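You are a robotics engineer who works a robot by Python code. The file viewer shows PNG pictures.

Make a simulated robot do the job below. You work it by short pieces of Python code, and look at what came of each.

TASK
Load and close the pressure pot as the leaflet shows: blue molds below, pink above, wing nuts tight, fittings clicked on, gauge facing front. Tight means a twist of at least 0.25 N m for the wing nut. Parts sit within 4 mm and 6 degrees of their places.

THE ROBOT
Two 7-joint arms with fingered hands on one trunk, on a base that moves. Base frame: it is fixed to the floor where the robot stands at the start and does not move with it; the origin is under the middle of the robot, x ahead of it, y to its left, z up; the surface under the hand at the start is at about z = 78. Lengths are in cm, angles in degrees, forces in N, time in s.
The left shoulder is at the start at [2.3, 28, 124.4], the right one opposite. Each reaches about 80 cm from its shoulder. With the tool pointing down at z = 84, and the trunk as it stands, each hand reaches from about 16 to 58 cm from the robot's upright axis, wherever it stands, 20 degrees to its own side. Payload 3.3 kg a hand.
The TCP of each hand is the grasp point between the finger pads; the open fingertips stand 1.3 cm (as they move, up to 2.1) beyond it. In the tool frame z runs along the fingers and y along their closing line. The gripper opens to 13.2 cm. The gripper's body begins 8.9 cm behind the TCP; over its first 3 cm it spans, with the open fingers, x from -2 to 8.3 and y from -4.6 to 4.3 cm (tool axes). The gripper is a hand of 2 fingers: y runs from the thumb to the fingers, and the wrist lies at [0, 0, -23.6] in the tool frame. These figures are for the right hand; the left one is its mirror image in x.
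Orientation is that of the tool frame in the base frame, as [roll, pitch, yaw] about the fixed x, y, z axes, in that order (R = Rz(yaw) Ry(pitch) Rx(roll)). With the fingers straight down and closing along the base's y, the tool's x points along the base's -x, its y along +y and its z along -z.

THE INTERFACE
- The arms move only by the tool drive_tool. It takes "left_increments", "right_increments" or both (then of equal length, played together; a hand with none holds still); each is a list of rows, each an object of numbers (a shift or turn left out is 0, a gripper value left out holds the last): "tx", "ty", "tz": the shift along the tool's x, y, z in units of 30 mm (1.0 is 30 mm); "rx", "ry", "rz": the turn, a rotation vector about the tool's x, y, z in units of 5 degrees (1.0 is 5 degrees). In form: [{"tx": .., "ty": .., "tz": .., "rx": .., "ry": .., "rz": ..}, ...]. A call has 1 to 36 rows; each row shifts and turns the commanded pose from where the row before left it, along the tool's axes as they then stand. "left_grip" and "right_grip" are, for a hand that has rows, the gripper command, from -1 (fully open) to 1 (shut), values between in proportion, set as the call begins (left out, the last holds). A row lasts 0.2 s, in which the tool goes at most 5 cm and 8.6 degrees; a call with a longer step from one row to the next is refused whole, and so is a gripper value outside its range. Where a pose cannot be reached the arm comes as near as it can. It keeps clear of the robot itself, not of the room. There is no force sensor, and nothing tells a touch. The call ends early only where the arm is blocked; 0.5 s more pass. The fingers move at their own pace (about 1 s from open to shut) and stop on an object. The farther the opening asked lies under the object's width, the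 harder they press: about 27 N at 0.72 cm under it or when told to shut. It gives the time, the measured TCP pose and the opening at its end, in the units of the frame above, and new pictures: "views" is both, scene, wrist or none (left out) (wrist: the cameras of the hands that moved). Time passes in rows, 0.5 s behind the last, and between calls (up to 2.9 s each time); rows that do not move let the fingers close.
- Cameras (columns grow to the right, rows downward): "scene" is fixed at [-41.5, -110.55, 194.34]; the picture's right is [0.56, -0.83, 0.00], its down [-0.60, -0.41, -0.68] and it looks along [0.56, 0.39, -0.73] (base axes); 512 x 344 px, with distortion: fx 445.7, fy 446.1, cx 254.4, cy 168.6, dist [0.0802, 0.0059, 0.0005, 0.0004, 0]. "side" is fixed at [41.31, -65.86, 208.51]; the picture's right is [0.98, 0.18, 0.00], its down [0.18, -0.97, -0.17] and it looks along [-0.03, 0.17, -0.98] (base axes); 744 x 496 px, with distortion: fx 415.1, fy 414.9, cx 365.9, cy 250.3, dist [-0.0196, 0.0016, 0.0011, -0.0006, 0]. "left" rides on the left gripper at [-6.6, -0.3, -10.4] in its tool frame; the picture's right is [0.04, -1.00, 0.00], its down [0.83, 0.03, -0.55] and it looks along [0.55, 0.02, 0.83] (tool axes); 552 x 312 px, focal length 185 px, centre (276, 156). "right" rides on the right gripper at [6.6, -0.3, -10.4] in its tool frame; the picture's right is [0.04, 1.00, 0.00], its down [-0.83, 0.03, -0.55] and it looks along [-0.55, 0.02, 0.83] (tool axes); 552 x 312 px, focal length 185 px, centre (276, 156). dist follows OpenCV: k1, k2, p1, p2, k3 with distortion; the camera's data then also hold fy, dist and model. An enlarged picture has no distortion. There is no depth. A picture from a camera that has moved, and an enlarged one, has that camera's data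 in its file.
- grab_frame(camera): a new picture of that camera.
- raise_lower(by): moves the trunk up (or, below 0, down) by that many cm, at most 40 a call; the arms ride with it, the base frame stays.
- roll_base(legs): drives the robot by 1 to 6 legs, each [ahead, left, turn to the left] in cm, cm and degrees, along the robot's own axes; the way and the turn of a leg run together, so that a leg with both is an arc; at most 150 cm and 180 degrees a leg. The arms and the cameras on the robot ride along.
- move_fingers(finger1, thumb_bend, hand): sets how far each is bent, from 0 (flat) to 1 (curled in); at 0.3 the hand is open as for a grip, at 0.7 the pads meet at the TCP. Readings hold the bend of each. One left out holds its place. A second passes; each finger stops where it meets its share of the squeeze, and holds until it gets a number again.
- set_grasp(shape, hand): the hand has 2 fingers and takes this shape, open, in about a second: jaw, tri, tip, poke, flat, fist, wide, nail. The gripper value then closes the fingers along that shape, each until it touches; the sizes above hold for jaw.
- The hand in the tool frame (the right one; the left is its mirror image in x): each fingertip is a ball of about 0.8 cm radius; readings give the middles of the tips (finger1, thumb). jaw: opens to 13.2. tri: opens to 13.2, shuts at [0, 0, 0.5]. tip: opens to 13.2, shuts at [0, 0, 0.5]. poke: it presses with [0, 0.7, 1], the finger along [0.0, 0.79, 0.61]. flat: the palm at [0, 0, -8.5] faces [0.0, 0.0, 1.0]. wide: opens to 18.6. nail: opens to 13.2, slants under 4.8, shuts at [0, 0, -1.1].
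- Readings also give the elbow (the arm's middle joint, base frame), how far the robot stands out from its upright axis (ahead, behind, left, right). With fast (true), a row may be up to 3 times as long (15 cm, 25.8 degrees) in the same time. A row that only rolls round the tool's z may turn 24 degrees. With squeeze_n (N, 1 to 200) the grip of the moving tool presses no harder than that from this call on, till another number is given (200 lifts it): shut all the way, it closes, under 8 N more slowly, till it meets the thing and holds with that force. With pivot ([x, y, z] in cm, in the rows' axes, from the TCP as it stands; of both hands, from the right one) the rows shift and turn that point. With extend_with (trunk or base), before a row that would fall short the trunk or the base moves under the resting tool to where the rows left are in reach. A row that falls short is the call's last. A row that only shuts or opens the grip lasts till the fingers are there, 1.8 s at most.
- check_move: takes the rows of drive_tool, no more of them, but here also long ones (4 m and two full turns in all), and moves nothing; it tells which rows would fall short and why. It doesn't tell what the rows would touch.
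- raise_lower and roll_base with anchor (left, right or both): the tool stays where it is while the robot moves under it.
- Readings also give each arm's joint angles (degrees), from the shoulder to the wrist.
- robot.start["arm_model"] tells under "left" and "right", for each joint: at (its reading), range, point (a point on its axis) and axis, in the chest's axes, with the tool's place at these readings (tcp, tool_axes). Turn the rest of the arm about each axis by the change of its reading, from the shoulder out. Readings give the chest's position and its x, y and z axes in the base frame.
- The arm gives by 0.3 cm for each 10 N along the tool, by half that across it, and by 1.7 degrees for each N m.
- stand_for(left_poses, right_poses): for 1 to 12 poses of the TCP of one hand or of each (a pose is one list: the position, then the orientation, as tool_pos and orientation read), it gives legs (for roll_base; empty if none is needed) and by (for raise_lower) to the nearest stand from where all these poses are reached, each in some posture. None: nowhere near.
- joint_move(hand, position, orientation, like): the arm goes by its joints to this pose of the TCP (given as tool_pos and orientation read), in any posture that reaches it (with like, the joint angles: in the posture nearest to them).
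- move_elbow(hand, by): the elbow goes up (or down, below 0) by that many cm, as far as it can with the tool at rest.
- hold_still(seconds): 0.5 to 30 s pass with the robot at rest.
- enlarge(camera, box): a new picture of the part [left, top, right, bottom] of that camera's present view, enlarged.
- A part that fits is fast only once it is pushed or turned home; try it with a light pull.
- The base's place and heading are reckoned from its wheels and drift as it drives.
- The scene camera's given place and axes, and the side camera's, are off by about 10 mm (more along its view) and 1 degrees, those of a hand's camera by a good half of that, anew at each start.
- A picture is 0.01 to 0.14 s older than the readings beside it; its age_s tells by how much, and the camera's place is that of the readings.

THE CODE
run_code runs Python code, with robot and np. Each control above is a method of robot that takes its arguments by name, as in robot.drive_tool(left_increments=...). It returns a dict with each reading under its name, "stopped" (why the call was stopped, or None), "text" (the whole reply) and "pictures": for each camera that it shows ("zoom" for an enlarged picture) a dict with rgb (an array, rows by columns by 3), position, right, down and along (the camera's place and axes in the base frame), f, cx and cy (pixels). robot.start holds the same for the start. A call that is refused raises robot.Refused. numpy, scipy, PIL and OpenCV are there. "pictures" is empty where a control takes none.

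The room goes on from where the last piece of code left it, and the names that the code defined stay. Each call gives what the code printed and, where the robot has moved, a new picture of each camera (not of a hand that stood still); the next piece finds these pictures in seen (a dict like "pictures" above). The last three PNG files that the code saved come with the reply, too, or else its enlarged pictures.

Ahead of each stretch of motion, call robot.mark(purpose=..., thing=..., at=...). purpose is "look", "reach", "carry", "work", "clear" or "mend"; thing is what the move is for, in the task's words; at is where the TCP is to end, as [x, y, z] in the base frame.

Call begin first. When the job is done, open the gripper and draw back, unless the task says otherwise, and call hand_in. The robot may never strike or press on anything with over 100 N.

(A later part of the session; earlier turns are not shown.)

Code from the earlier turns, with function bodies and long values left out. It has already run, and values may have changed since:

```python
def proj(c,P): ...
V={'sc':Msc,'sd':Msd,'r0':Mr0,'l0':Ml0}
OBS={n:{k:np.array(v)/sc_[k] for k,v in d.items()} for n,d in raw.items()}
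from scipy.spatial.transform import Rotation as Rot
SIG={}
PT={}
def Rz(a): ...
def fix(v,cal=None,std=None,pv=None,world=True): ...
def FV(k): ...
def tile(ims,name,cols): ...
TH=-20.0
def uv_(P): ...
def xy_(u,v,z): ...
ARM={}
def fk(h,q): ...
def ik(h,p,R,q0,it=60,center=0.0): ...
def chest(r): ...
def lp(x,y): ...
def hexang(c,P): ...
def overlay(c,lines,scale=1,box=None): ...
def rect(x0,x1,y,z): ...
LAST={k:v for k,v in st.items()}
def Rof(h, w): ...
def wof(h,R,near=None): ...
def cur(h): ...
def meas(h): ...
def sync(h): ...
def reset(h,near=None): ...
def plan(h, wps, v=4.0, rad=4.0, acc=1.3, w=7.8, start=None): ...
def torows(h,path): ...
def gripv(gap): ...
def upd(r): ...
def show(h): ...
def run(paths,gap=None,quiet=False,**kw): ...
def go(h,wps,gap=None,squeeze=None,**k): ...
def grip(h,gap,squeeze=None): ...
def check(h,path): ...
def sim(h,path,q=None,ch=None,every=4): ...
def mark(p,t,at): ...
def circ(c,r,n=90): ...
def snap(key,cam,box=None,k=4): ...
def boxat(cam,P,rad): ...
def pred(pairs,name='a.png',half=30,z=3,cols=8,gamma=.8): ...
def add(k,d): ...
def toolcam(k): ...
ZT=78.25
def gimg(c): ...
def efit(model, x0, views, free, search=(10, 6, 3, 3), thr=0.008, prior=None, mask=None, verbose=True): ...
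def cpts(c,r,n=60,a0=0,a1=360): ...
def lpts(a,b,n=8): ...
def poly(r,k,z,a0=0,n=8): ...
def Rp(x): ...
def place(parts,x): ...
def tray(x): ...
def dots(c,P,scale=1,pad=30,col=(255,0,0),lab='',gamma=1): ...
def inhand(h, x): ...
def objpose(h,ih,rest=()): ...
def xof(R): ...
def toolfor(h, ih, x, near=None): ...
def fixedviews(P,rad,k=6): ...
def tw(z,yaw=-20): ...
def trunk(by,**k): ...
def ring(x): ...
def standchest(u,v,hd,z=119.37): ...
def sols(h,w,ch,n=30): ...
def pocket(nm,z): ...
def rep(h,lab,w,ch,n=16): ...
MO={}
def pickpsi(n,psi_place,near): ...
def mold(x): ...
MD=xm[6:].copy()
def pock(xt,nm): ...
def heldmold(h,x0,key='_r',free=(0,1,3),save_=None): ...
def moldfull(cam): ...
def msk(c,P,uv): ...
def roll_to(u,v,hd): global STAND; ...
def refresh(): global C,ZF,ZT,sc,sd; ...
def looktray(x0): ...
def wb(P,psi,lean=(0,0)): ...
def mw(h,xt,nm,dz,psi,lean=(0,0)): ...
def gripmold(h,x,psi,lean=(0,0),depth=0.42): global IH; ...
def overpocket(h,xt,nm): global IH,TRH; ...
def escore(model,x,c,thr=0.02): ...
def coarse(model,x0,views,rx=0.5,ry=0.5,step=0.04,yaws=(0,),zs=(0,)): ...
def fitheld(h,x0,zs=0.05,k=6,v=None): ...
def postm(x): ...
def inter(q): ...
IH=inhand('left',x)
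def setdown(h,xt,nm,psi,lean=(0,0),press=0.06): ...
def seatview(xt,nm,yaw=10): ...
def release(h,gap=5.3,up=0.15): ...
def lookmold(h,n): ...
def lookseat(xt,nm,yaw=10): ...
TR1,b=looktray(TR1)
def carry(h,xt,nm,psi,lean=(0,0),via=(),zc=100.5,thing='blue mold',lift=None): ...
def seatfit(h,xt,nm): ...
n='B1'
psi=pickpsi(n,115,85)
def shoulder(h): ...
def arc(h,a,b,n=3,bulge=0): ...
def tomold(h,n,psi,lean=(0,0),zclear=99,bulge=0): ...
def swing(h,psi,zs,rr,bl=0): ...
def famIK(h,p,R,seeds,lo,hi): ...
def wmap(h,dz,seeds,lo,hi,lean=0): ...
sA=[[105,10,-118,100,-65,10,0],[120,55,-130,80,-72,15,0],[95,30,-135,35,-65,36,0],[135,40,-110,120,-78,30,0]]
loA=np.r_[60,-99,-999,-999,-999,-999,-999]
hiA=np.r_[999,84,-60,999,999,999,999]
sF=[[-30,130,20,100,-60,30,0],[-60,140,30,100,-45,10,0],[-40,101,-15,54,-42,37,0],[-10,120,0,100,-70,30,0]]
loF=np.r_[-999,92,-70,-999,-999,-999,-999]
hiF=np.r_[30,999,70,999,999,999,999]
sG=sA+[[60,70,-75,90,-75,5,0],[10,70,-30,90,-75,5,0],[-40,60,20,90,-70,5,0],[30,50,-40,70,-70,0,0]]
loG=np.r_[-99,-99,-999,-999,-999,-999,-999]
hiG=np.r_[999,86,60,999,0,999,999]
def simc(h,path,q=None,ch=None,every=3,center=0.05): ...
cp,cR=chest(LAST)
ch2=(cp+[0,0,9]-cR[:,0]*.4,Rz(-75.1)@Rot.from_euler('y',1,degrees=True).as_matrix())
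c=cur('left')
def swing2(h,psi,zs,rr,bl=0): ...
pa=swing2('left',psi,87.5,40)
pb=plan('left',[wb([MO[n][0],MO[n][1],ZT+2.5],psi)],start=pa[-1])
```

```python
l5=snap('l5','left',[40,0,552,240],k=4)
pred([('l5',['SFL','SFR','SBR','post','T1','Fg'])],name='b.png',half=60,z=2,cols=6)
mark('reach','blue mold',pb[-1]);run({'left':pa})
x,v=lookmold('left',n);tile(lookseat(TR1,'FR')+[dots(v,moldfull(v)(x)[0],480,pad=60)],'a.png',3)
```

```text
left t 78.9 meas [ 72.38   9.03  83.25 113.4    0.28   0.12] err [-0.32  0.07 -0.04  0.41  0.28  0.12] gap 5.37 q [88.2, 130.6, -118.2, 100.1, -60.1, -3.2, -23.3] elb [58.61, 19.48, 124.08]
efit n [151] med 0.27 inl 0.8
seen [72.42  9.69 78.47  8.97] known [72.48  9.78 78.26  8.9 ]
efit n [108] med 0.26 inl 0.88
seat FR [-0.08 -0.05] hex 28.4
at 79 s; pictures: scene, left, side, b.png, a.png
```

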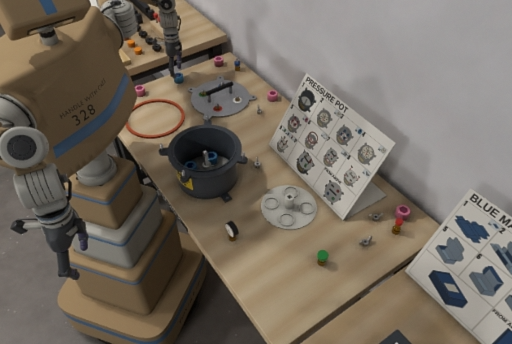

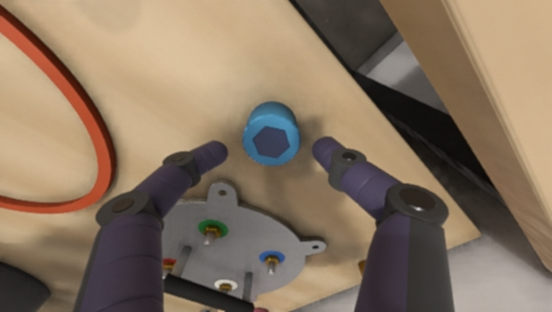

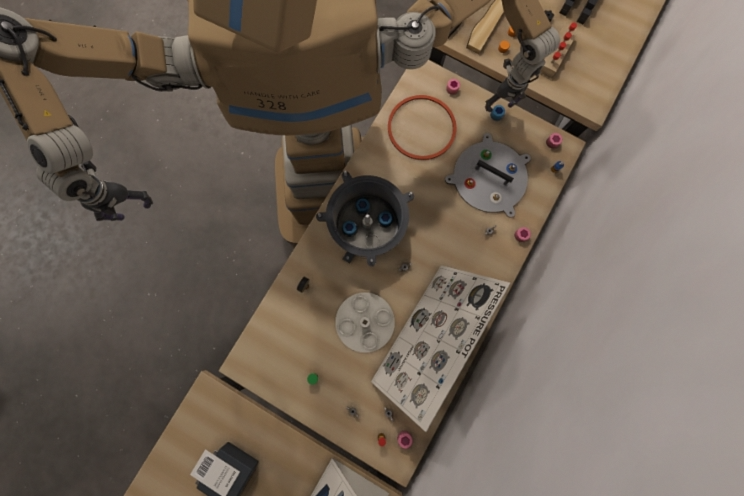

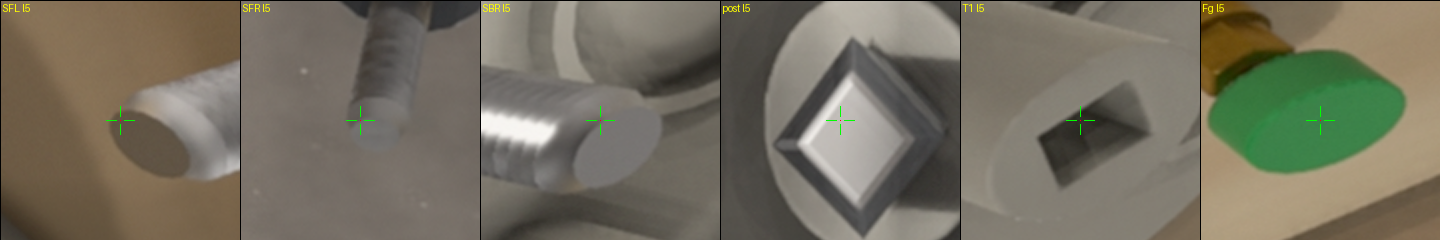

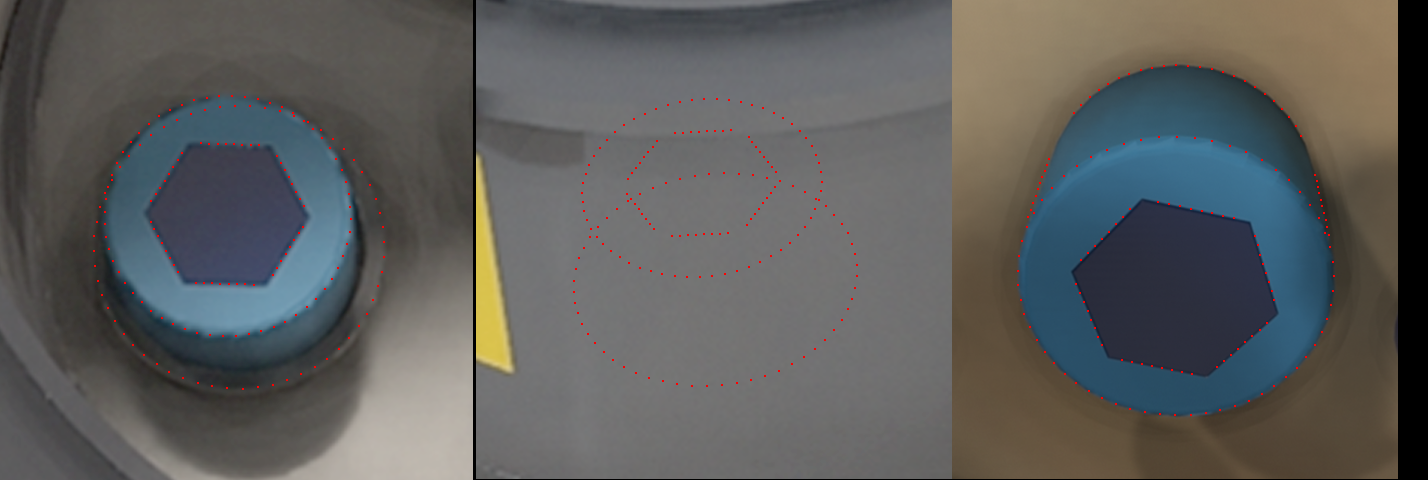

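```python
add('l5',{'SFL':(32,23),'SFR':(17,16),'SBR':(18,25),'post':(18,22),'T1':(15,15),'Fg':(3,13)});SIG['Fg','l5']=3
l6=snap('l6','left',[150,90,340,312],k=4);OBS['B1']['l6']=proj(l6,x[:3]+[0,0,3.03])
pred([('l6',['Lg','Lb','Kg','Kb'])],name='b.png',half=60,z=2,cols=6)
x[2]-=0.16
gripmold('left',x,psi)
c=cur('left');hi=c.copy();hi[2]=88.5
b_=wb(np.r_[shoulder('left')[:2]+40*np.array([np.cos(np.radians(-55)),np.sin(np.radians(-55))]),88.5],114.5)
carry('left',TR1,'BR',115,via=arc('left',hi,b_,3)+[b_,wb([54,-38.5,99.5],115)],zc=99.5,lift=88.5)
```

```text
left t 79.9 meas [ 72.7    9.01  80.89 113.     0.03  -0.32] err [ 0.06  0.14 -0.03  0.01  0.03 -0.32] gap 5.37 q [91.3, 128.4, -124.7, 96.9, -56.1, -4.5, -24.6] elb [59.46, 18.78, 122.75]
left t 81.4 meas [ 72.7    9.01  80.89 113.    -0.07  -0.35] err [ 0.06  0.14 -0.03  0.01 -0.07 -0.35] gap 3.84 q [91.3, 128.4, -124.7, 97.0, -56.1, -4.5, -24.6] elb [59.46, 18.78, 122.75]
 tips [[-0.08, 2.57, 0.47], [-0.05, -2.79, 0.36]] bend [0.6, 0.58]
efit n [151] med 0.42 inl 0.76
held [72.46  9.81 78.39  9.8   0.33  0.17] [0.02 0.03 2.5 ]
check 31 every row is in reach
left fingertips at the last pose, as now bent (base frame): [[35.9, -42.9, 81.6], [40.6, -40.8, 81.7]]
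left t 88.4 meas [ 38.17 -41.83  83.79 114.1    0.1    0.26] err [ 0.27 -0.18  0.09  0.01  0.1   0.26] gap 3.81 q [92.9, 13.4, -119.1, 89.5, -61.1, 1.9, 85.4] elb [52.02, -29.89, 124.16]
efit n [151] med 0.42 inl 0.78
efit n [129] med 1.43 inl 0.39
mold [ 38.63 -41.75  81.3   11.45   0.43   0.42] IH [0.11 0.19 2.49] 
pocket [ 38.46 -41.41  79.6 ] by hand cam [ 38.49 -41.41  79.61] [ 35.98 -36.19  79.31 -19.28]
at 88 s; pictures: scene, left, side, b.png, a.png
```

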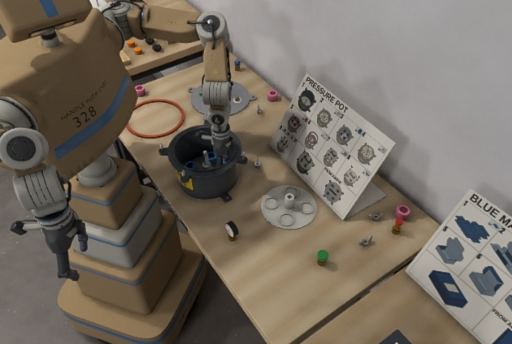

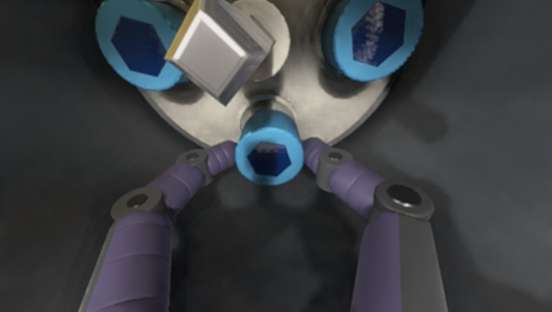

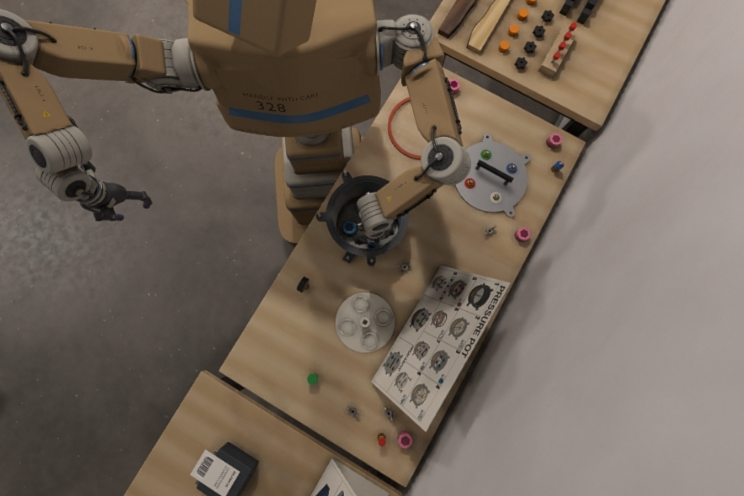

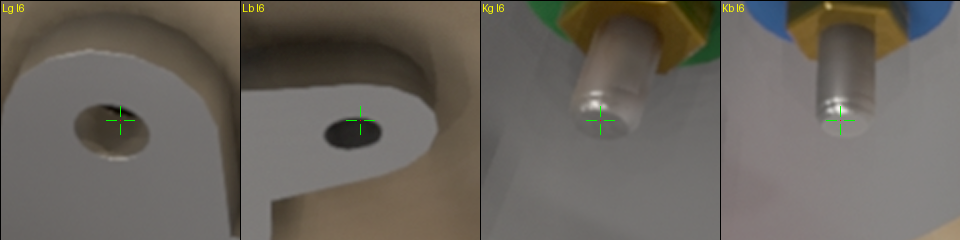

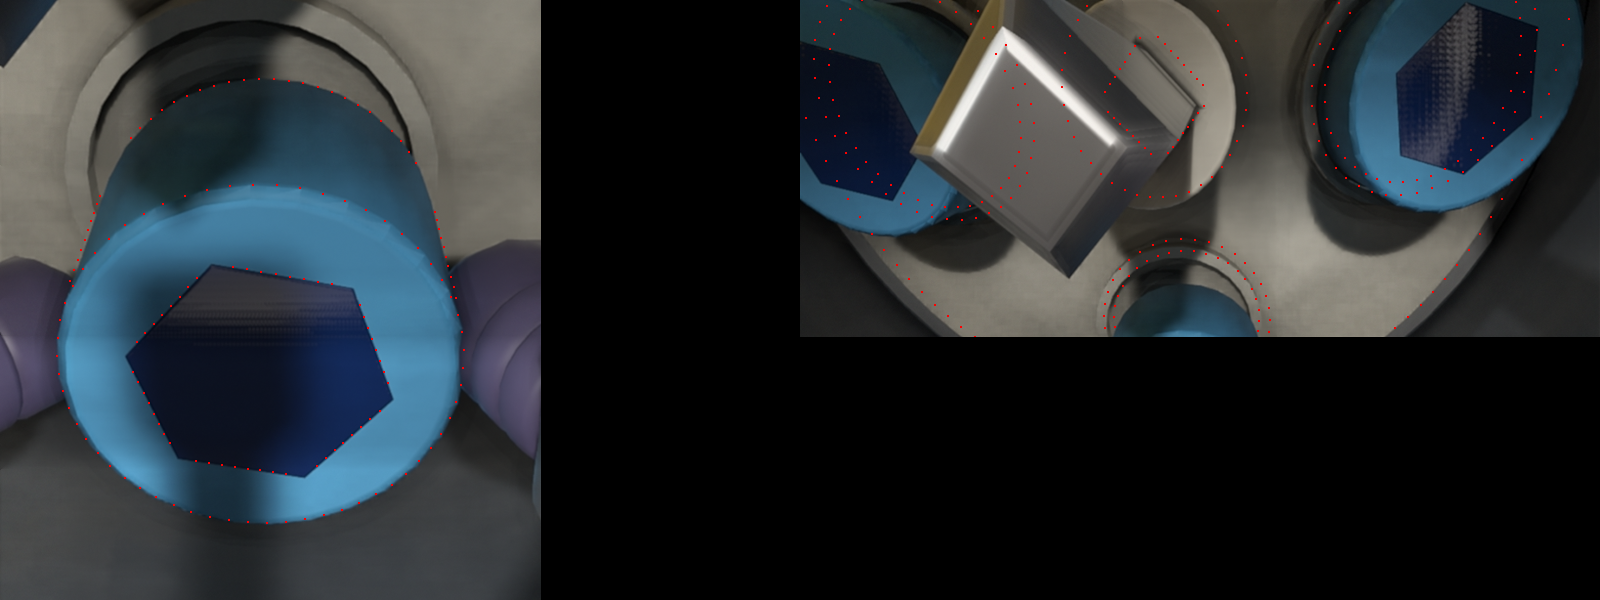

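```python
add('l6',{'Lg':(-8,11),'Lb':(-7,13),'Kg':(4,6),'Kb':(6,8)})
def traypart(nm):
    a0={'BL':45,'FL':135,'FR':225,'BR':315}[nm]
    def f(x):
        H,rh,sq,rp,ri,ro,hr,rd,hd=x[6:15];c=[rp*np.cos(np.radians(a0)),rp*np.sin(np.radians(a0)),hr]
        return place([cpts([0,0,H],rh,40),cpts(c,ri,40,a0+100,a0+260),cpts(c,ro,40,a0+100,a0+260),cpts([0,0,hd],rd,20,a0+25,a0+50),cpts([0,0,hd],rd,20,a0-50,a0-25)],x)
    return f
def fitpocket(v3,xt,nm):
    x=coarse(traypart(nm),xt,[v3],step=0.06,rx=.6,ry=.6,zs=(0,.15))
    return efit(traypart(nm),x,[v3],[0,1,2,3],search=(5,4,3),prior={3:0.15})
def overpocket(h,xt,nm):
    global IH,TRH
    x,v=fitheld(h,objpose(h,IH),0.03);IH=inhand(h,x)
    v3=snap('_r3',h,[122,0,430,150],k=3);TRH=fitpocket(v3,xt,nm)
    print('mold',x[:6].round(2),'IH',IH[0].round(2),'\npocket',pock(xt,nm).round(2),'by hand cam',pock(TRH,nm).round(2),TRH[:4].round(2))
    tile([dots(v,moldfull(v)(x)[0],600,pad=80),dots(v3,traypart(nm)(TRH)[0],800)],'a.png',2)
v3=fix(V['_r3']);TRH=fitpocket(v3,TR1,'BR');print(pock(TRH,'BR').round(2),TRH[:4].round(2))
dots(v3,traypart('BR')(TRH)[0],900).save('a.png')
```

```text
efit n [104] med 0.24 inl 0.95
[ 38.33 -41.67  79.63] [ 35.89 -36.42  79.33 -20.03]
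at 88 s; pictures: a.png
```

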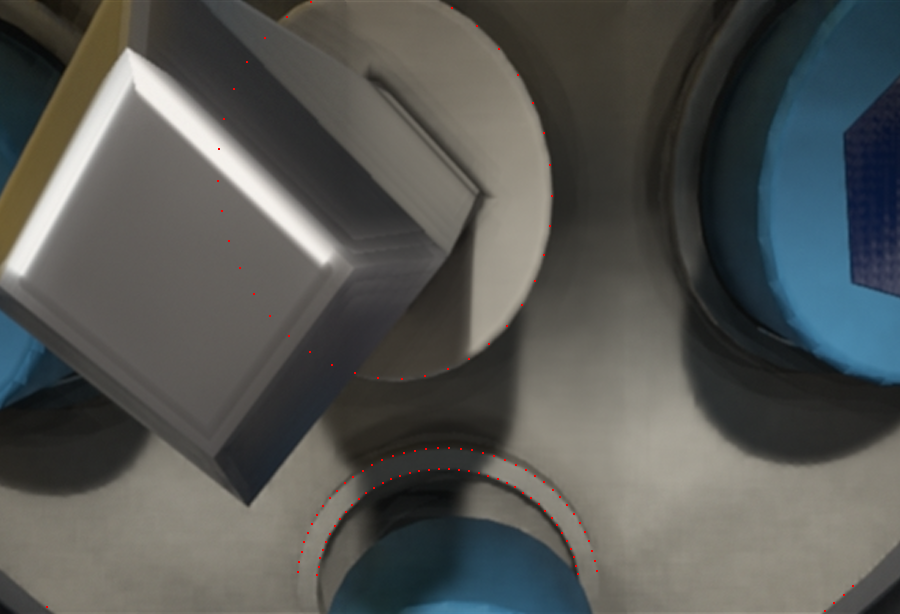

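```python
V['l7']=V['_r3'];c7=fix(V['l7'])
OBS['HUB1']={'l7':proj(c7,TRH[:3]+[0,0,4.95]),'sd1':proj(FV('sd1'),TR1[:3]+[0,0,4.95]),'sc':proj(FV('sc'),TR1[:3]+[0,0,4.95])}
OBS['KBR']={'l7':proj(c7,pock(TRH,'BR')+[0,0,.4]),'sd1':proj(FV('sd1'),pock(TR1,'BR')+[0,0,.4]),'sc':proj(FV('sc'),pock(TR1,'BR')+[0,0,.4])}
setdown('left',TRH,'BR',115,press=0.0)
seatfit('left',TR1,'BR')
```

```text
left t 89.1 meas [ 37.88 -41.85  82.79 114.1   -0.5   -0.11] err [ 0.01 -0.09  0.06  0.01 -0.5  -0.11] gap 3.81 q [91.4, 11.9, -119.6, 87.4, -60.8, 1.6, 85.1] elb [50.89, -30.14, 123.21]
xy err [ 0.04 -0.09]
left t 89.8 meas [ 37.79 -41.72  82.18 114.1   -0.31  -0.03] err [-0.06 -0.02  0.12  0.01 -0.31 -0.03] gap 3.81 q [90.6, 11.8, -119.9, 86.9, -60.3, 1.0, 84.7] elb [50.84, -30.41, 123.05]
now [ 38.27 -41.63  79.69] pocket [ 38.33 -41.67  79.63]
efit n [117] med 0.27 inl 0.85
hand cam [ 38.29 -41.67  79.75  11.64  -0.08  -0.11]
at 90 s; pictures: scene, left, side, a.png
```

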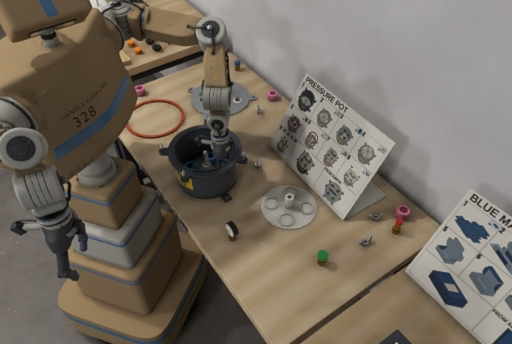

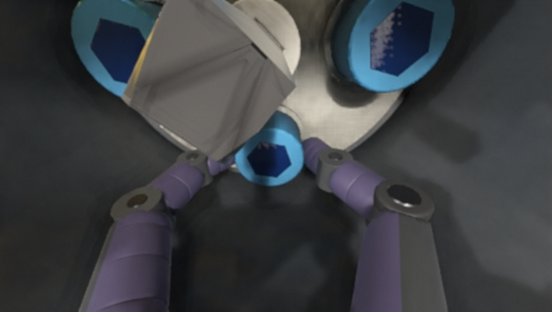

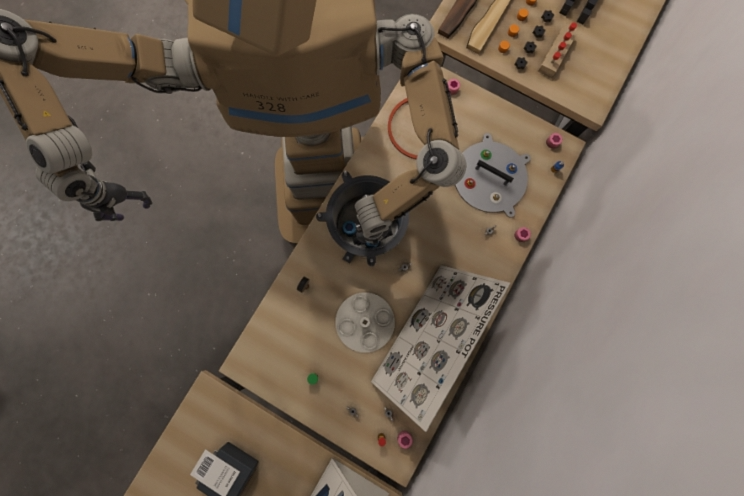

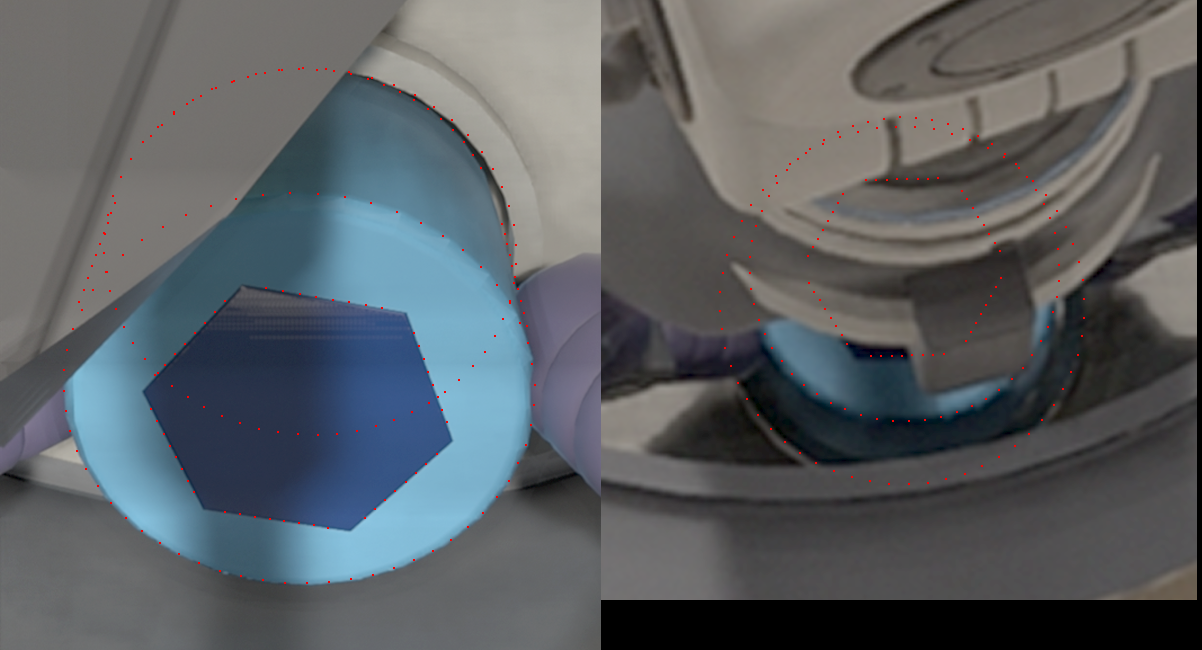

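```python
def standchest(u,v,hd,z=124.33):
    R=Rz(hd+TH);b=1.0+0.15*(124.33-z);return xy_(u,v,z)+R@np.array([0.9+0.05*(124.33-z),0,0]),R@Rot.from_euler('y',b,degrees=True).as_matrix()
def tp(u,v,z,psi,lean=0,ld=None):
    ld=psi if ld is None else ld;a=np.radians(ld+TH);return np.r_[xy_(u,v,z),psi+TH,lean*np.cos(a),lean*np.sin(a)]
for z0 in(124.33,120):
  chR=standchest(-31.8,-20,41,z0)
  w0=tp(14.8,-27,100,200)
  q0=famIK('right',chR[1].T@(w0[:3]-chR[0]),chR[1].T@Rof('right',w0[3:]),[[110,55,-110,115,-75,15,0]],loA,hiA);print(q0.round(0))
  pa=plan('right',[tp(14.8,-27,82.2,200),tp(14.8,-27,101,200),tp(0,0,101,200),tp(0,0,87.7,200),tp(0,0,98,200),tp(10,-25,96,195),tp(20,-47,90,185),tp(42,-50.5,88,184.5,12),tp(42,-50.5,80.8,184.5,12),tp(42,-50.5,90,184.5,12),tp(18,-47,90,190,12),tp(10,-22,99,210,12),tp(4.1,4.1,99,225,12),tp(4.1,4.1,87.1,225,12)],start=w0)
  print(z0,simc('right',pa,q0,chR,every=5)[1])
```

```text
[ 125.   59. -119.  127.  -80.   14.   86.]
0 [ 40.7 -66.6  99.1 180.    0.    0. ] [ 123.   59. -120.  127.  -79.   13.   86.] 0.0 elbow [ 34. -86. 133.]
5 [ 40.7 -66.6  86.8 180.    0.    0. ] [  97.   58. -117.  118.  -69.   -8.   79.] 0.0 elbow [ 36. -85. 125.]
10 [ 39.7 -59.6 101.  180.    0.    0. ] [ 121.   45. -113.  126.  -77.   17.   99.] 0.0 elbow [ 37. -80. 135.]
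15 [ 36.6 -40.  101.  180.    0.    0. ] [ 118.    6. -111.  100.  -68.   23.  114.] 0.0 elbow [ 37. -60. 137.]
20 [ 36.1 -36.4  95.8 179.9   0.    0. ] [ 109.   -1. -112.   90.  -68.   18.  113.] 0.0 elbow [ 37. -56. 132.]
25 [ 36.7 -55.4  96.6 176.4   0.    0. ] [ 115.   35. -116.  128.  -69.    9.  115.] 0.0 elbow [ 39. -74. 134.]
30 [ 37.8 -74.8  93.1 170.1   0.    0. ] [ 116.   79. -121.  131.  -82.   -1.   81.] 0.0 elbow [ 29. -93. 127.]
35 [ 45.5 -90.9  89.3 164.8  -4.    1.1] [ 84.  90. -95.  92. -75.  -3.  38.] 0.0 elbow [ 24. -95. 124.]
40 [ 58.3 -98.   83.1 164.5 -11.6   3.2] [  72.   59. -104.   23.  -55.   21.   11.] 0.0 elbow [ 35. -85. 118.]
45 [ 45.6 -91.1  90.  167.8 -11.7   2.5] [ 72.  97. -85. 103. -66.  -8.  38.] 0.0 elbow [ 21. -97. 125.]
50 [ 37.3 -76.3  93.5 177.8 -11.8   0.5] [-14.  98.   6. 144. -75. -15.  78.] 0.0 elbow [ 26. -95. 128.]
55 [ 38.3 -57.3  99.  191.6 -11.7  -2.4] [-48. 147.  48. 140. -58.  -1. 107.] 0.0 elbow [ 36. -75. 140.]
60 [ 40.8 -37.7  99.  202.7 -11.   -4.6] [-66. 143.  93. 129. -84.   7.  92.] 14.13 elbow [ 38. -75. 134.]
65 [ 41.3 -33.7  87.1 205.  -10.9  -5.1] [-66. 144.  45. 121. -26.  -9.  70.] 14.97 elbow [ 39. -75. 132.]
124.33 59.60510634869241
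[ 140.   56. -127.  127.  -78.   23.   86.]
0 [ 40.7 -66.6  99.1 180.    0.    0. ] [ 137.   56. -126.  127.  -79.   21.   86.] 0.0 elbow [ 33. -86. 132.]
5 [ 40.7 -66.6  86.8 180.    0.    0. ] [ 108.   59. -121.  123.  -72.   -1.   83.] 0.0 elbow [ 36. -85. 124.]
10 [ 39.7 -59.6 101.  180.    0.    0. ] [ 133.   44. -117.  126.  -76.   25.   99.] 0.0 elbow [ 35. -80. 134.]
15 [ 36.6 -40.  101.  180.    0.    0. ] [ 126.    6. -111.  100.  -68.   31.  114.] 0.0 elbow [ 35. -61. 136.]
20 [ 36.1 -36.4  95.8 179.9   0.    0. ] [ 117.   -1. -111.   92.  -67.   25.  114.] 0.0 elbow [ 36. -57. 132.]
25 [ 36.7 -55.4  96.6 176.4   0.    0. ] [ 124.   36. -114.  130.  -70.   17.  116.] 0.0 elbow [ 38. -75. 133.]
30 [ 37.8 -74.8  93.1 170.1   0.    0. ] [ 142.   77. -138.  134.  -84.    8.   84.] 0.0 elbow [ 28. -93. 125.]
35 [ 45.5 -90.9  89.3 164.8  -4.    1.1] [ 170.   68. -147.  144.  -84.   11.  107.] 22.34 elbow [ 26. -92. 132.]
40 [ 58.3 -98.   83.1 164.5 -11.6   3.2] [  92.   67. -125.   42.  -53.   21.   22.] 0.0 elbow [ 34. -88. 119.]
45 [ 45.6 -91.1  90.  167.8 -11.7   2.5] [ 86.  99. -86. 104. -79.  -7.  38.] 0.0 elbow [ 21. -97. 121.]
50 [ 37.3 -76.3  93.5 177.8 -11.8   0.5] [-15. 147. -27. 143. -16.  -5.  74.] 0.65 elbow [ 27. -82. 142.]
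55 [ 38.3 -57.3  99.  191.6 -11.7  -2.4] [-37. 146.  48. 141. -57.   9. 107.] 0.0 elbow [ 33. -76. 139.]
60 [ 40.8 -37.7  99.  202.7 -11.   -4.6] [-64. 145.  94. 124. -84.  10.  90.] 11.34 elbow [ 39. -74. 131.]
65 [ 41.3 -33.7  87.1 205.  -10.9  -5.1] [-66. 144.  53. 121. -33.  -8.  73.] 13.15 elbow [ 39. -75. 128.]
120 50.36600662676583
at 90 s; pictures: none, as the robot has not moved
```

```python
r6=snap('r6','right',[276,0,552,260],k=4)
U_=Rz(TH)[:,0];V_=Rz(TH)[:,1]
Ls=[([xy_(-16.3,v_,z) for v_ in np.linspace(-60,40,20)],col) for z,col in((78.3,'red'),(75.3,'yellow'),(72.3,'lime'),(68.3,'cyan'))]
overlay(r6,Ls,1.0).save('a.png')
```

```text
at 90 s; pictures: a.png
```

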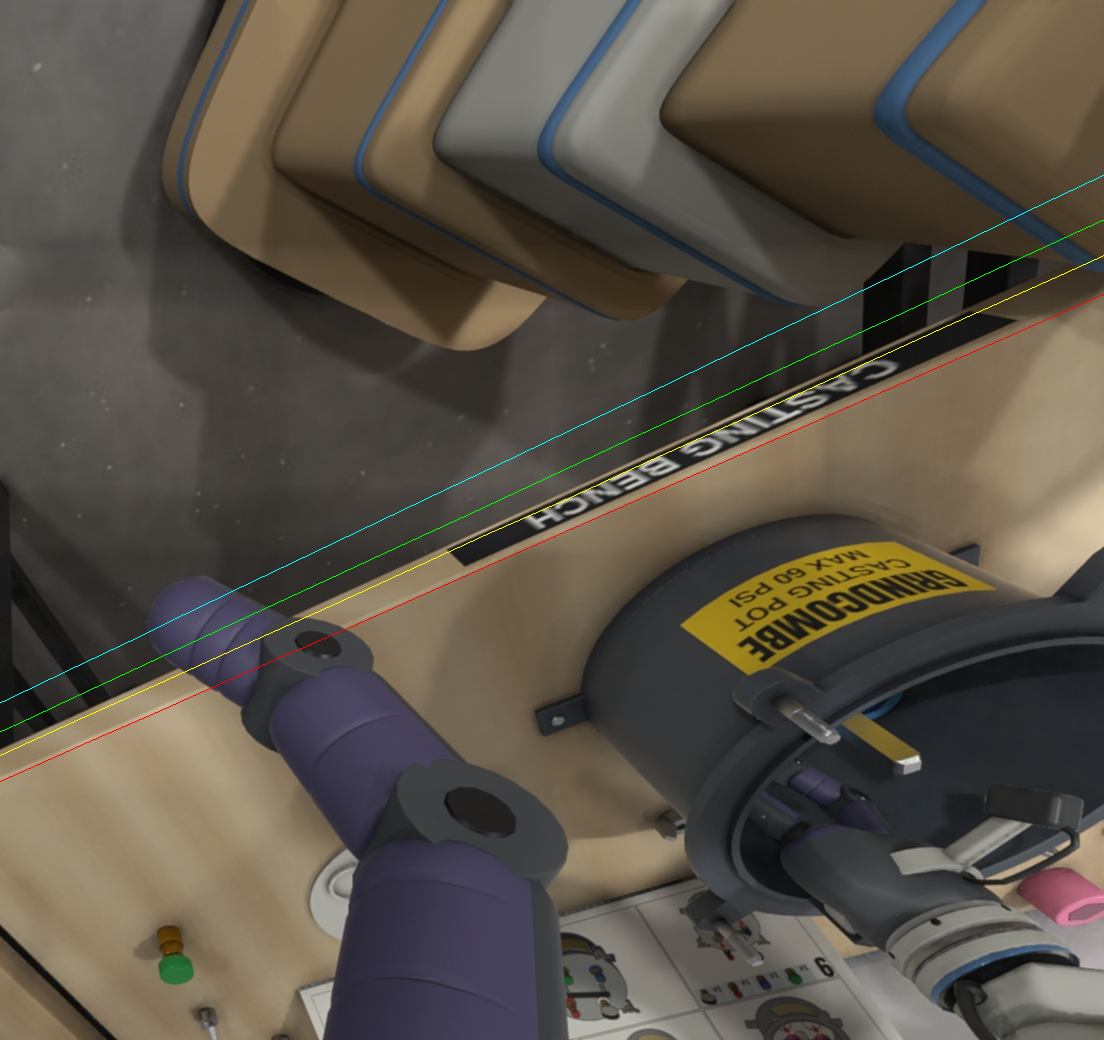

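```python
def track(h,path,q,ch,center=0.05):
    cp,cR=ch;Q=[];E=[]
    for w_ in path:
        q,e=ik(h,cR.T@(w_[:3]-cp),cR.T@Rof(h,w_[3:]),q,it=16,center=center);Q.append(q);E.append(e)
    return np.array(Q),np.array(E)
for (v0,hd,z0,ln) in((-20,41,130,16),(-24,41,128,14),(-22,35,126,18),(-24,45,130,13),(-25,38,126,14)):
  chR=standchest(-31.8,v0,hd,z0)
  w0=tp(14.8,-27,100,200)
  q0=famIK('right',chR[1].T@(w0[:3]-chR[0]),chR[1].T@Rof('right',w0[3:]),[[110,55,-110,115,-75,15,0]],loA,hiA)
  pa=plan('right',[tp(14.8,-27,82.2,200),tp(14.8,-27,101,200),tp(0,0,101,200),tp(0,0,87.7,200),tp(0,0,98,200),tp(16,-22,97,195),tp(22,-42,89,185,5),tp(30,-50,88,185,ln),tp(42,-50.5,87,184.5,ln),tp(42,-50.5,80.8,184.5,ln),tp(42,-50.5,89,184.5,ln),tp(30,-50,89,185,ln),tp(24,-42,89,190,ln),tp(18,-22,99,210,ln),tp(4.1,4.1,99,225,ln),tp(4.1,4.1,87.1,225,ln)],start=w0)
  for cen in(0,0.05):
    Q,E=track('right',pa,q0,chR,cen);print(v0,hd,z0,ln,cen,'maxerr %.2f at'%E.max(),uv_(pa[E.argmax(),:3]).round(0),'min',Q.min(0).round(0),'max',Q.max(0).round(0))
```

```text
-20 41 130 16 0 maxerr 0.02 at [ 36. -50.  89.] min [  67.   -5. -132.   35.  -80.  -25.   33.] max [ 108.   93. -103.  127.  -24.   26.  110.]
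-20 41 130 16 0.05 maxerr 0.00 at [ 42. -50.  83.] min [  58.   -4. -119.   25.  -80.  -26.   19.] max [107.  92. -81. 127. -37.  23. 112.]
-24 41 128 14 0 maxerr 0.02 at [ 36. -50.  89.] min [  74.  -12. -127.   39.  -81.  -21.   34.] max [ 108.   88. -103.  122.  -35.   22.  105.]
-24 41 128 14 0.05 maxerr 0.00 at [ 42. -50.  83.] min [  67.  -12. -120.   32.  -82.  -23.   22.] max [111.  88. -88. 122. -45.  23. 108.]
-22 35 126 18 0 maxerr 0.02 at [ 36. -50.  89.] min [  79.  -15. -126.   40.  -81.  -22.   33.] max [ 111.   83. -102.  123.  -35.   20.  101.]
-22 35 126 18 0.05 maxerr 0.00 at [ 42. -50.  83.] min [  72.  -16. -121.   34.  -81.  -24.   20.] max [115.  84. -90. 122. -45.  27. 105.]
-24 45 130 13 0 maxerr 0.02 at [ 36. -50.  89.] min [  70.   -8. -131.   40.  -80.  -23.   36.] max [ 107.   93. -104.  124.  -28.   24.  110.]
-24 45 130 13 0.05 maxerr 0.00 at [ 42. -50.  83.] min [  60.   -6. -119.   32.  -80.  -24.   24.] max [107.  93. -84. 124. -41.  19. 112.]
-25 38 126 14 0 maxerr 0.02 at [ 0. -0. 99.] min [  79.  -19. -126.   38.  -81.  -18.   34.] max [ 111.   81. -103.  119.  -40.   24.  101.]
-25 38 126 14 0.05 maxerr 0.00 at [ 42. -50.  83.] min [  73.  -19. -121.   30.  -82.  -20.   21.] max [115.  83. -92. 118. -49.  30. 104.]
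at 90 s; pictures: none, as the robot has not moved
```

```python
def loc(x,y,z,psi,lean=(0,0)):
    X,Y,H=LAST['robot x, y, heading'];return np.r_[np.array([X,Y,0])+Rz(H)@np.array([x,y,z]),psi+H,Rz(H)[:2,:2]@np.array(lean,float)]
wl=loc(38,34,99,175)
mark('clear','blue mold',wl);release('left')
c=cur('left');pa=plan('left',[([c[0],c[1],85],1.5),[c[0],c[1],99],wl],rad=5)
r=check('left',pa)
if 'every row' in r['text']: run({'left':pa})
b=snap('_sd','side',boxat('side',TR1[:3]+[0,0,3],10),6);a=snap('_sc','scene',boxat('scene',TR1[:3]+[0,0,4],10),6)
TR1=efit(tray,TR1,[b],[0,1,3],search=(4,3,2));print(TR1[:4].round(2));PP=[]
for nm in('BL','FL','FR','BR'):
    x=efit(mold,np.r_[pock(TR1,nm),10,0,0,MD],[b],[0,1,3],search=(6,3,2),verbose=False);print(nm,(x[:2]-pock(TR1,nm)[:2]).round(2),round(x[3]-TH,1));PP.append(mold(x)[0])
tile([dots(b,np.vstack(PP),700,gamma=.6),dots(a,np.vstack(PP),700,gamma=.6)],'a.png',2)
```

```text
check 12 every row is in reach
left fingertips at the last pose, as now bent (base frame): [[51.8, -36.1, 98.4], [58.6, -35.0, 98.4]]
left t 94.1 meas [ 55.23 -35.46  98.87 100.1    0.05  -0.3 ] err [ 0.04  0.13 -0.13  0.1   0.05 -0.3 ] gap 5.31 q [123.5, 44.6, -126.7, 108.8, -71.1, 17.5, 54.9] elb [63.68, -17.37, 134.9]
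efit n [388] med 0.51 inl 0.7
[ 35.98 -36.15  79.3  -19.76]
BL [ 0.06 -0.  ] 29.2
FL [-0.02  0.11] 30.1
FR [-0.08 -0.07] 28.1
BR [ 0.01 -0.04] 32.2
at 94 s; pictures: scene, left, side, a.png
```

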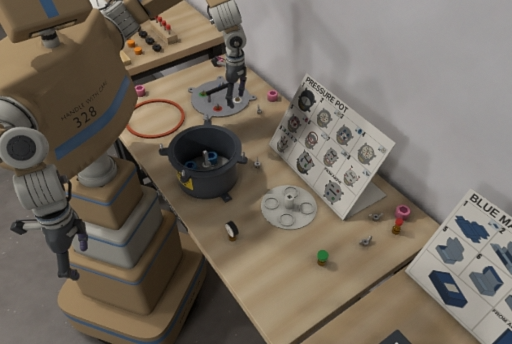

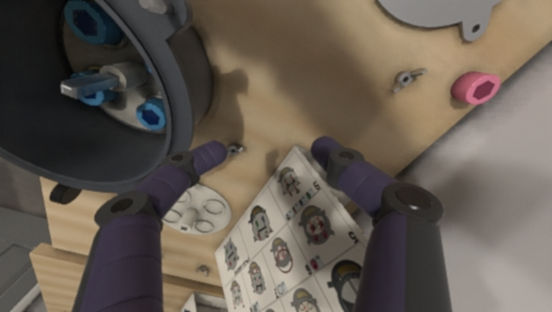

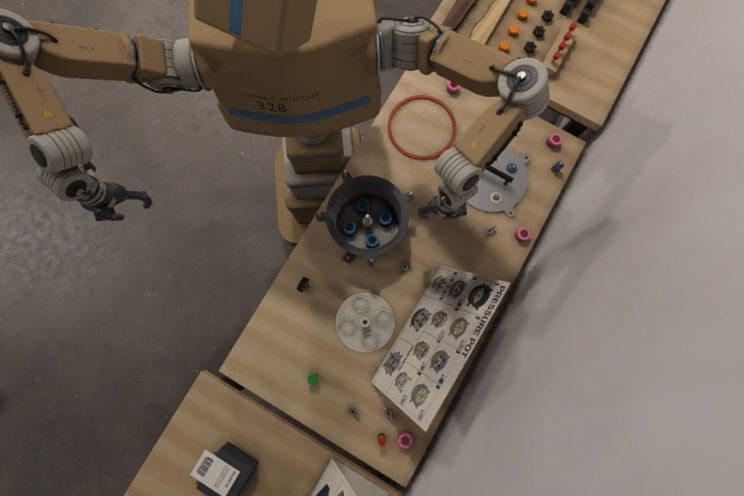

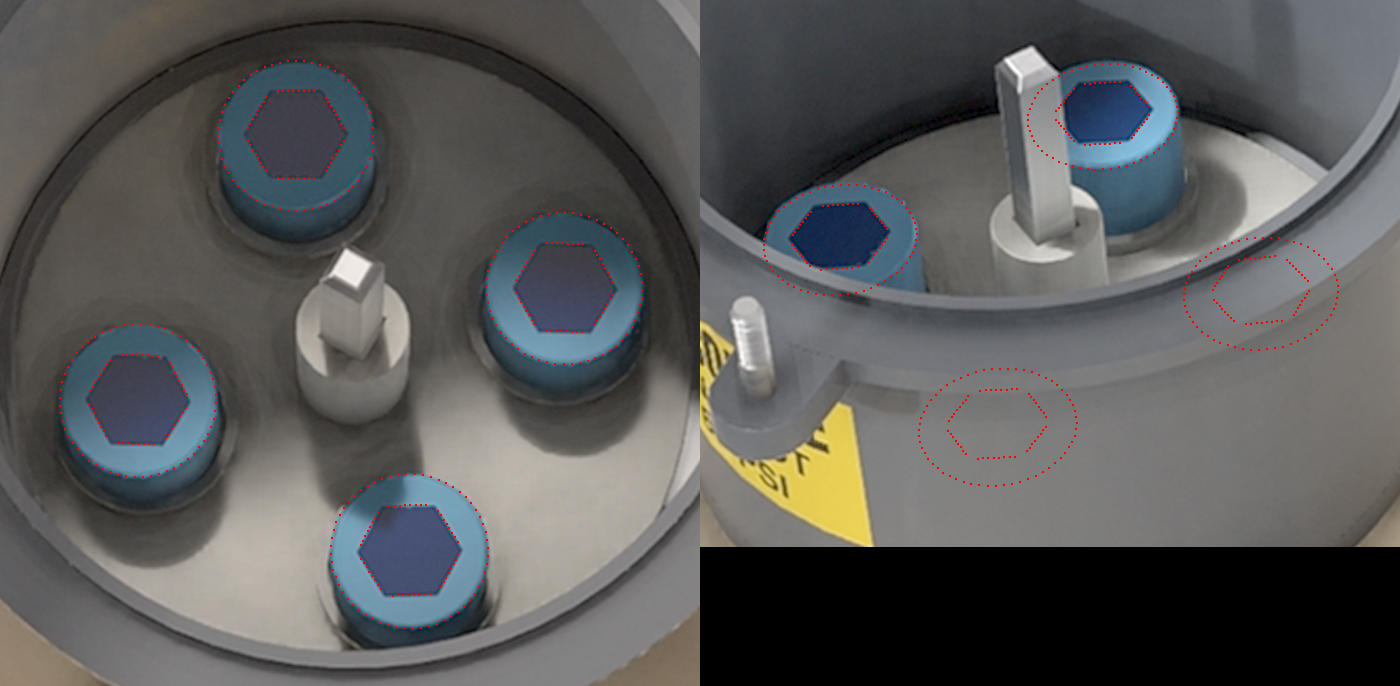

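```python
def rpy(R): return [round(float(a),2) for a in Rot.from_matrix(R).as_euler('xyz',degrees=True)]
wr=loc(34.3,-31.8,96,162);cp,cR=chest(LAST)
qg=famIK('right',cR.T@(wr[:3]-cp),cR.T@Rof('right',wr[3:]),[[110,50,-115,115,-72,10,90]],loA,hiA);print(qg.round(1))
q0=np.array(LAST['right_joint angles'])
for t in np.linspace(0,1,6):
    p,R,P,A=fk('right',q0+(qg-q0)*t);print((p+[0,0,124.3]).round(0),R[:,2].round(2),P[3].round(0))
mark('reach','upper tray',[PT['T1'][0],PT['T1'][1],82.2])
r=robot.joint_move(hand='right',position=[round(float(a),2) for a in wr[:3]],orientation=rpy(Rof('right',wr[3:])),like=[round(float(a),1) for a in qg]);upd(r);print(r['stopped']);reset('right',wr[3]);show('right')
if not r['stopped'] and np.linalg.norm(meas('right')[:3]-wr[:3])<2: r=roll_to(-31.8,-23,38)
```

```text
[ 112.8   47.9 -115.5  118.2  -75.3    8.7   86. ]
[ 31. -43. 112.] [ 0.02 -0.   -1.  ] [  9. -47.  21.]
[ 27. -49. 108.] [ 0.15  0.17 -0.97] [  1. -53.  15.]
[ 27. -44. 101.] [ 0.17  0.39 -0.9 ] [  1. -57.   5.]
[ 29. -35.  96.] [ 0.07  0.51 -0.86] [  7. -56.  -1.]
[ 31. -29.  95.] [-0.05  0.38 -0.92] [ 16. -53.  -0.]
[ 34. -32.  97.] [ 0.02 -0.   -1.  ] [ 22. -48.   7.]
None
right t 98.1 meas [ -9.29 -49.11  96.    86.9    0.    -0.  ] err [0. 0. 0. 0. 0. 0.] gap 5.32 q [119.1, 45.9, -124.0, 120.1, -69.3, 10.2, 88.3] elb [-27.55, -41.69, 133.25]
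leg [6.47, -45.95, 92.09] goal [ -2.36 -46.5    0.  ] 17.090761064510808
None [-2.36, -46.93, 18.0] [-32.4 -23.3   0. ]
left t 102.3 meas [ 22.79  -2.85  98.93 193.4    0.44  -0.1 ] err [0. 0. 0. 0. 0. 0.] gap 5.31 q [123.6, 44.6, -126.6, 108.9, -71.2, 17.5, 55.0] elb [4.45, 4.52, 134.71]
right t 102.3 meas [ 39.83 -66.56  96.01 180.     0.1    0.1 ] err [0. 0. 0. 0. 0. 0.] gap 5.32 q [119.1, 46.0, -123.9, 120.1, -69.3, 10.2, 88.3] elb [33.55, -85.03, 133.29]
at 102 s; pictures: scene, right, left, side
```

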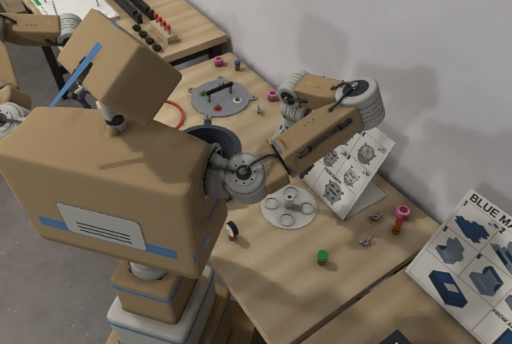

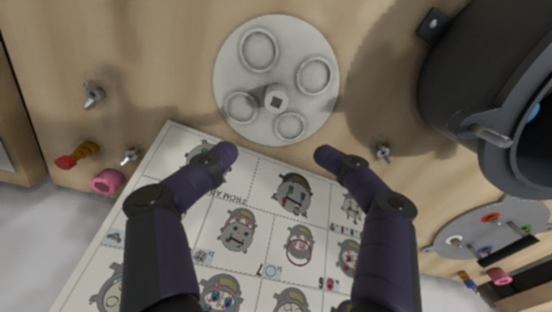

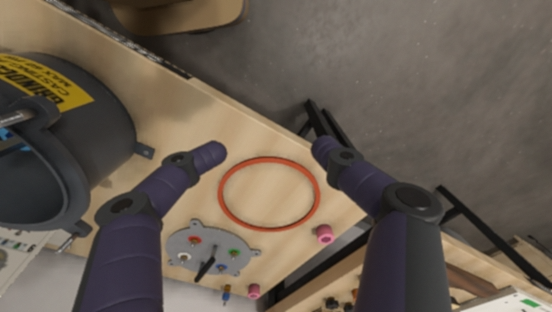

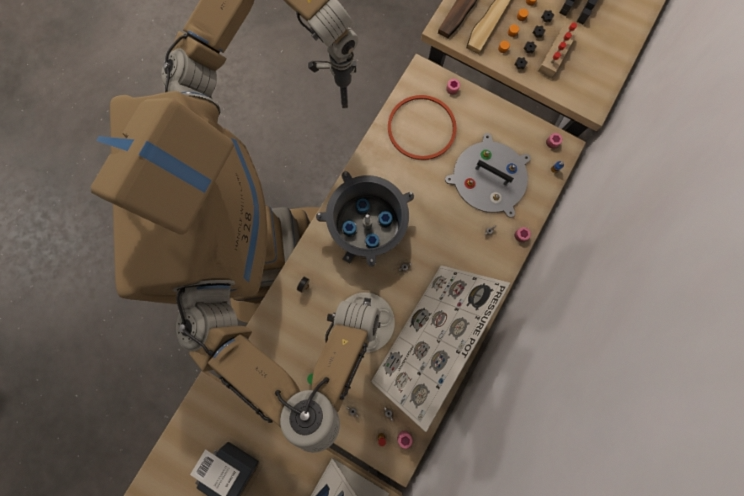

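```python
r7=snap('r7','right',[40,0,552,300],k=4);l8=snap('l8','left',[0,100,368,312],k=4)
pred([('r7',['T1','N2','N3','N4','P4','Fr','SBR','cBR','foot','Lw','Kr','P2']),('l8',['P1','P2','SBL','Lg','Lr','Lb','Fb','SFL'])],half=80,z=1.5,cols=6)
```

```text
Traceback (most recent call last):
  File "code63", line 2, in <module>
    pred([('r7',['T1','N2','N3','N4','P4','Fr','SBR','cBR','foot','Lw','Kr','P2']),('l8',['P1','P2','SBL','Lg','Lr','Lb','Fb','SFL'])],half=80,z=1.5,cols=6)
    ~~~~^^^^^^^^^^^^^^^^^^^^^^^^^^^^^^^^^^^^^^^^^^^^^^^^^^^^^^^^^^^^^^^^^^^^^^^^^^^^^^^^^^^^^^^^^^^^^^^^^^^^^^^^^^^^^^^^^^^^^^^^^^^^^^^^^^^^^^^^^^^^^^^^^^^^
  File "code16", line 19, in pred
    sheet(it,name,half=half,z=z,cols=min(cols,len(it)),gamma=gamma)
    ~~~~~^^^^^^^^^^^^^^^^^^^^^^^^^^^^^^^^^^^^^^^^^^^^^^^^^^^^^^^^^^
  File "code5", line 38, in sheet
    im=Image.new('RGB',(cols*S,rows*S)); d=ImageDraw.Draw(im)
TypeError: 'float' object cannot be interpreted as an integer
at 102 s; pictures: 595_zoom.png, 596_zoom.png, 597_zoom.png
```

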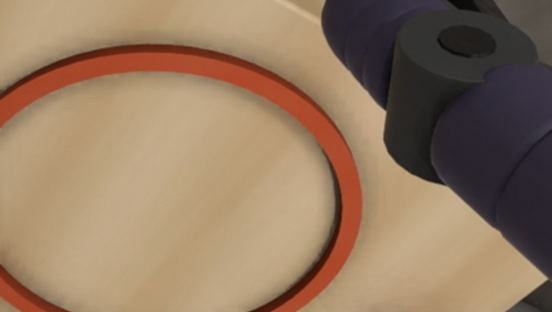

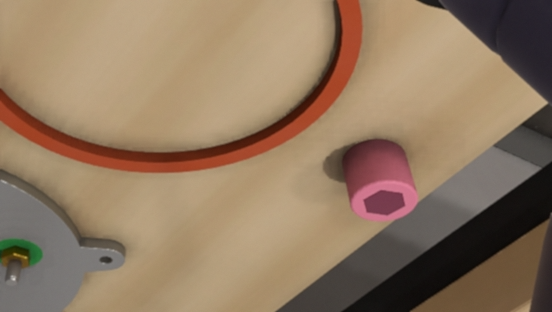

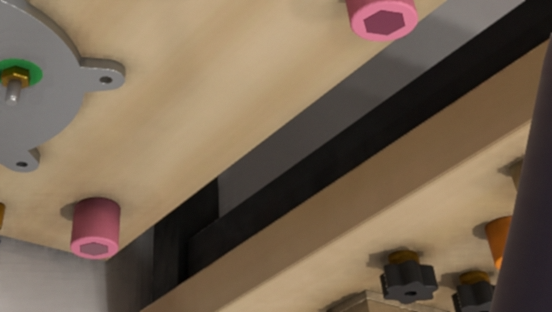

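```python
pred([('r7',['T1','N2','N3','N4','P4','Fr','SBR','cBR','foot','Lw','Kr','P2']),('l8',['P1','P2','SBL','Lg','Lr','Lb'])],half=60,z=2,cols=6)
```

```text
at 102 s; pictures: a.png
```

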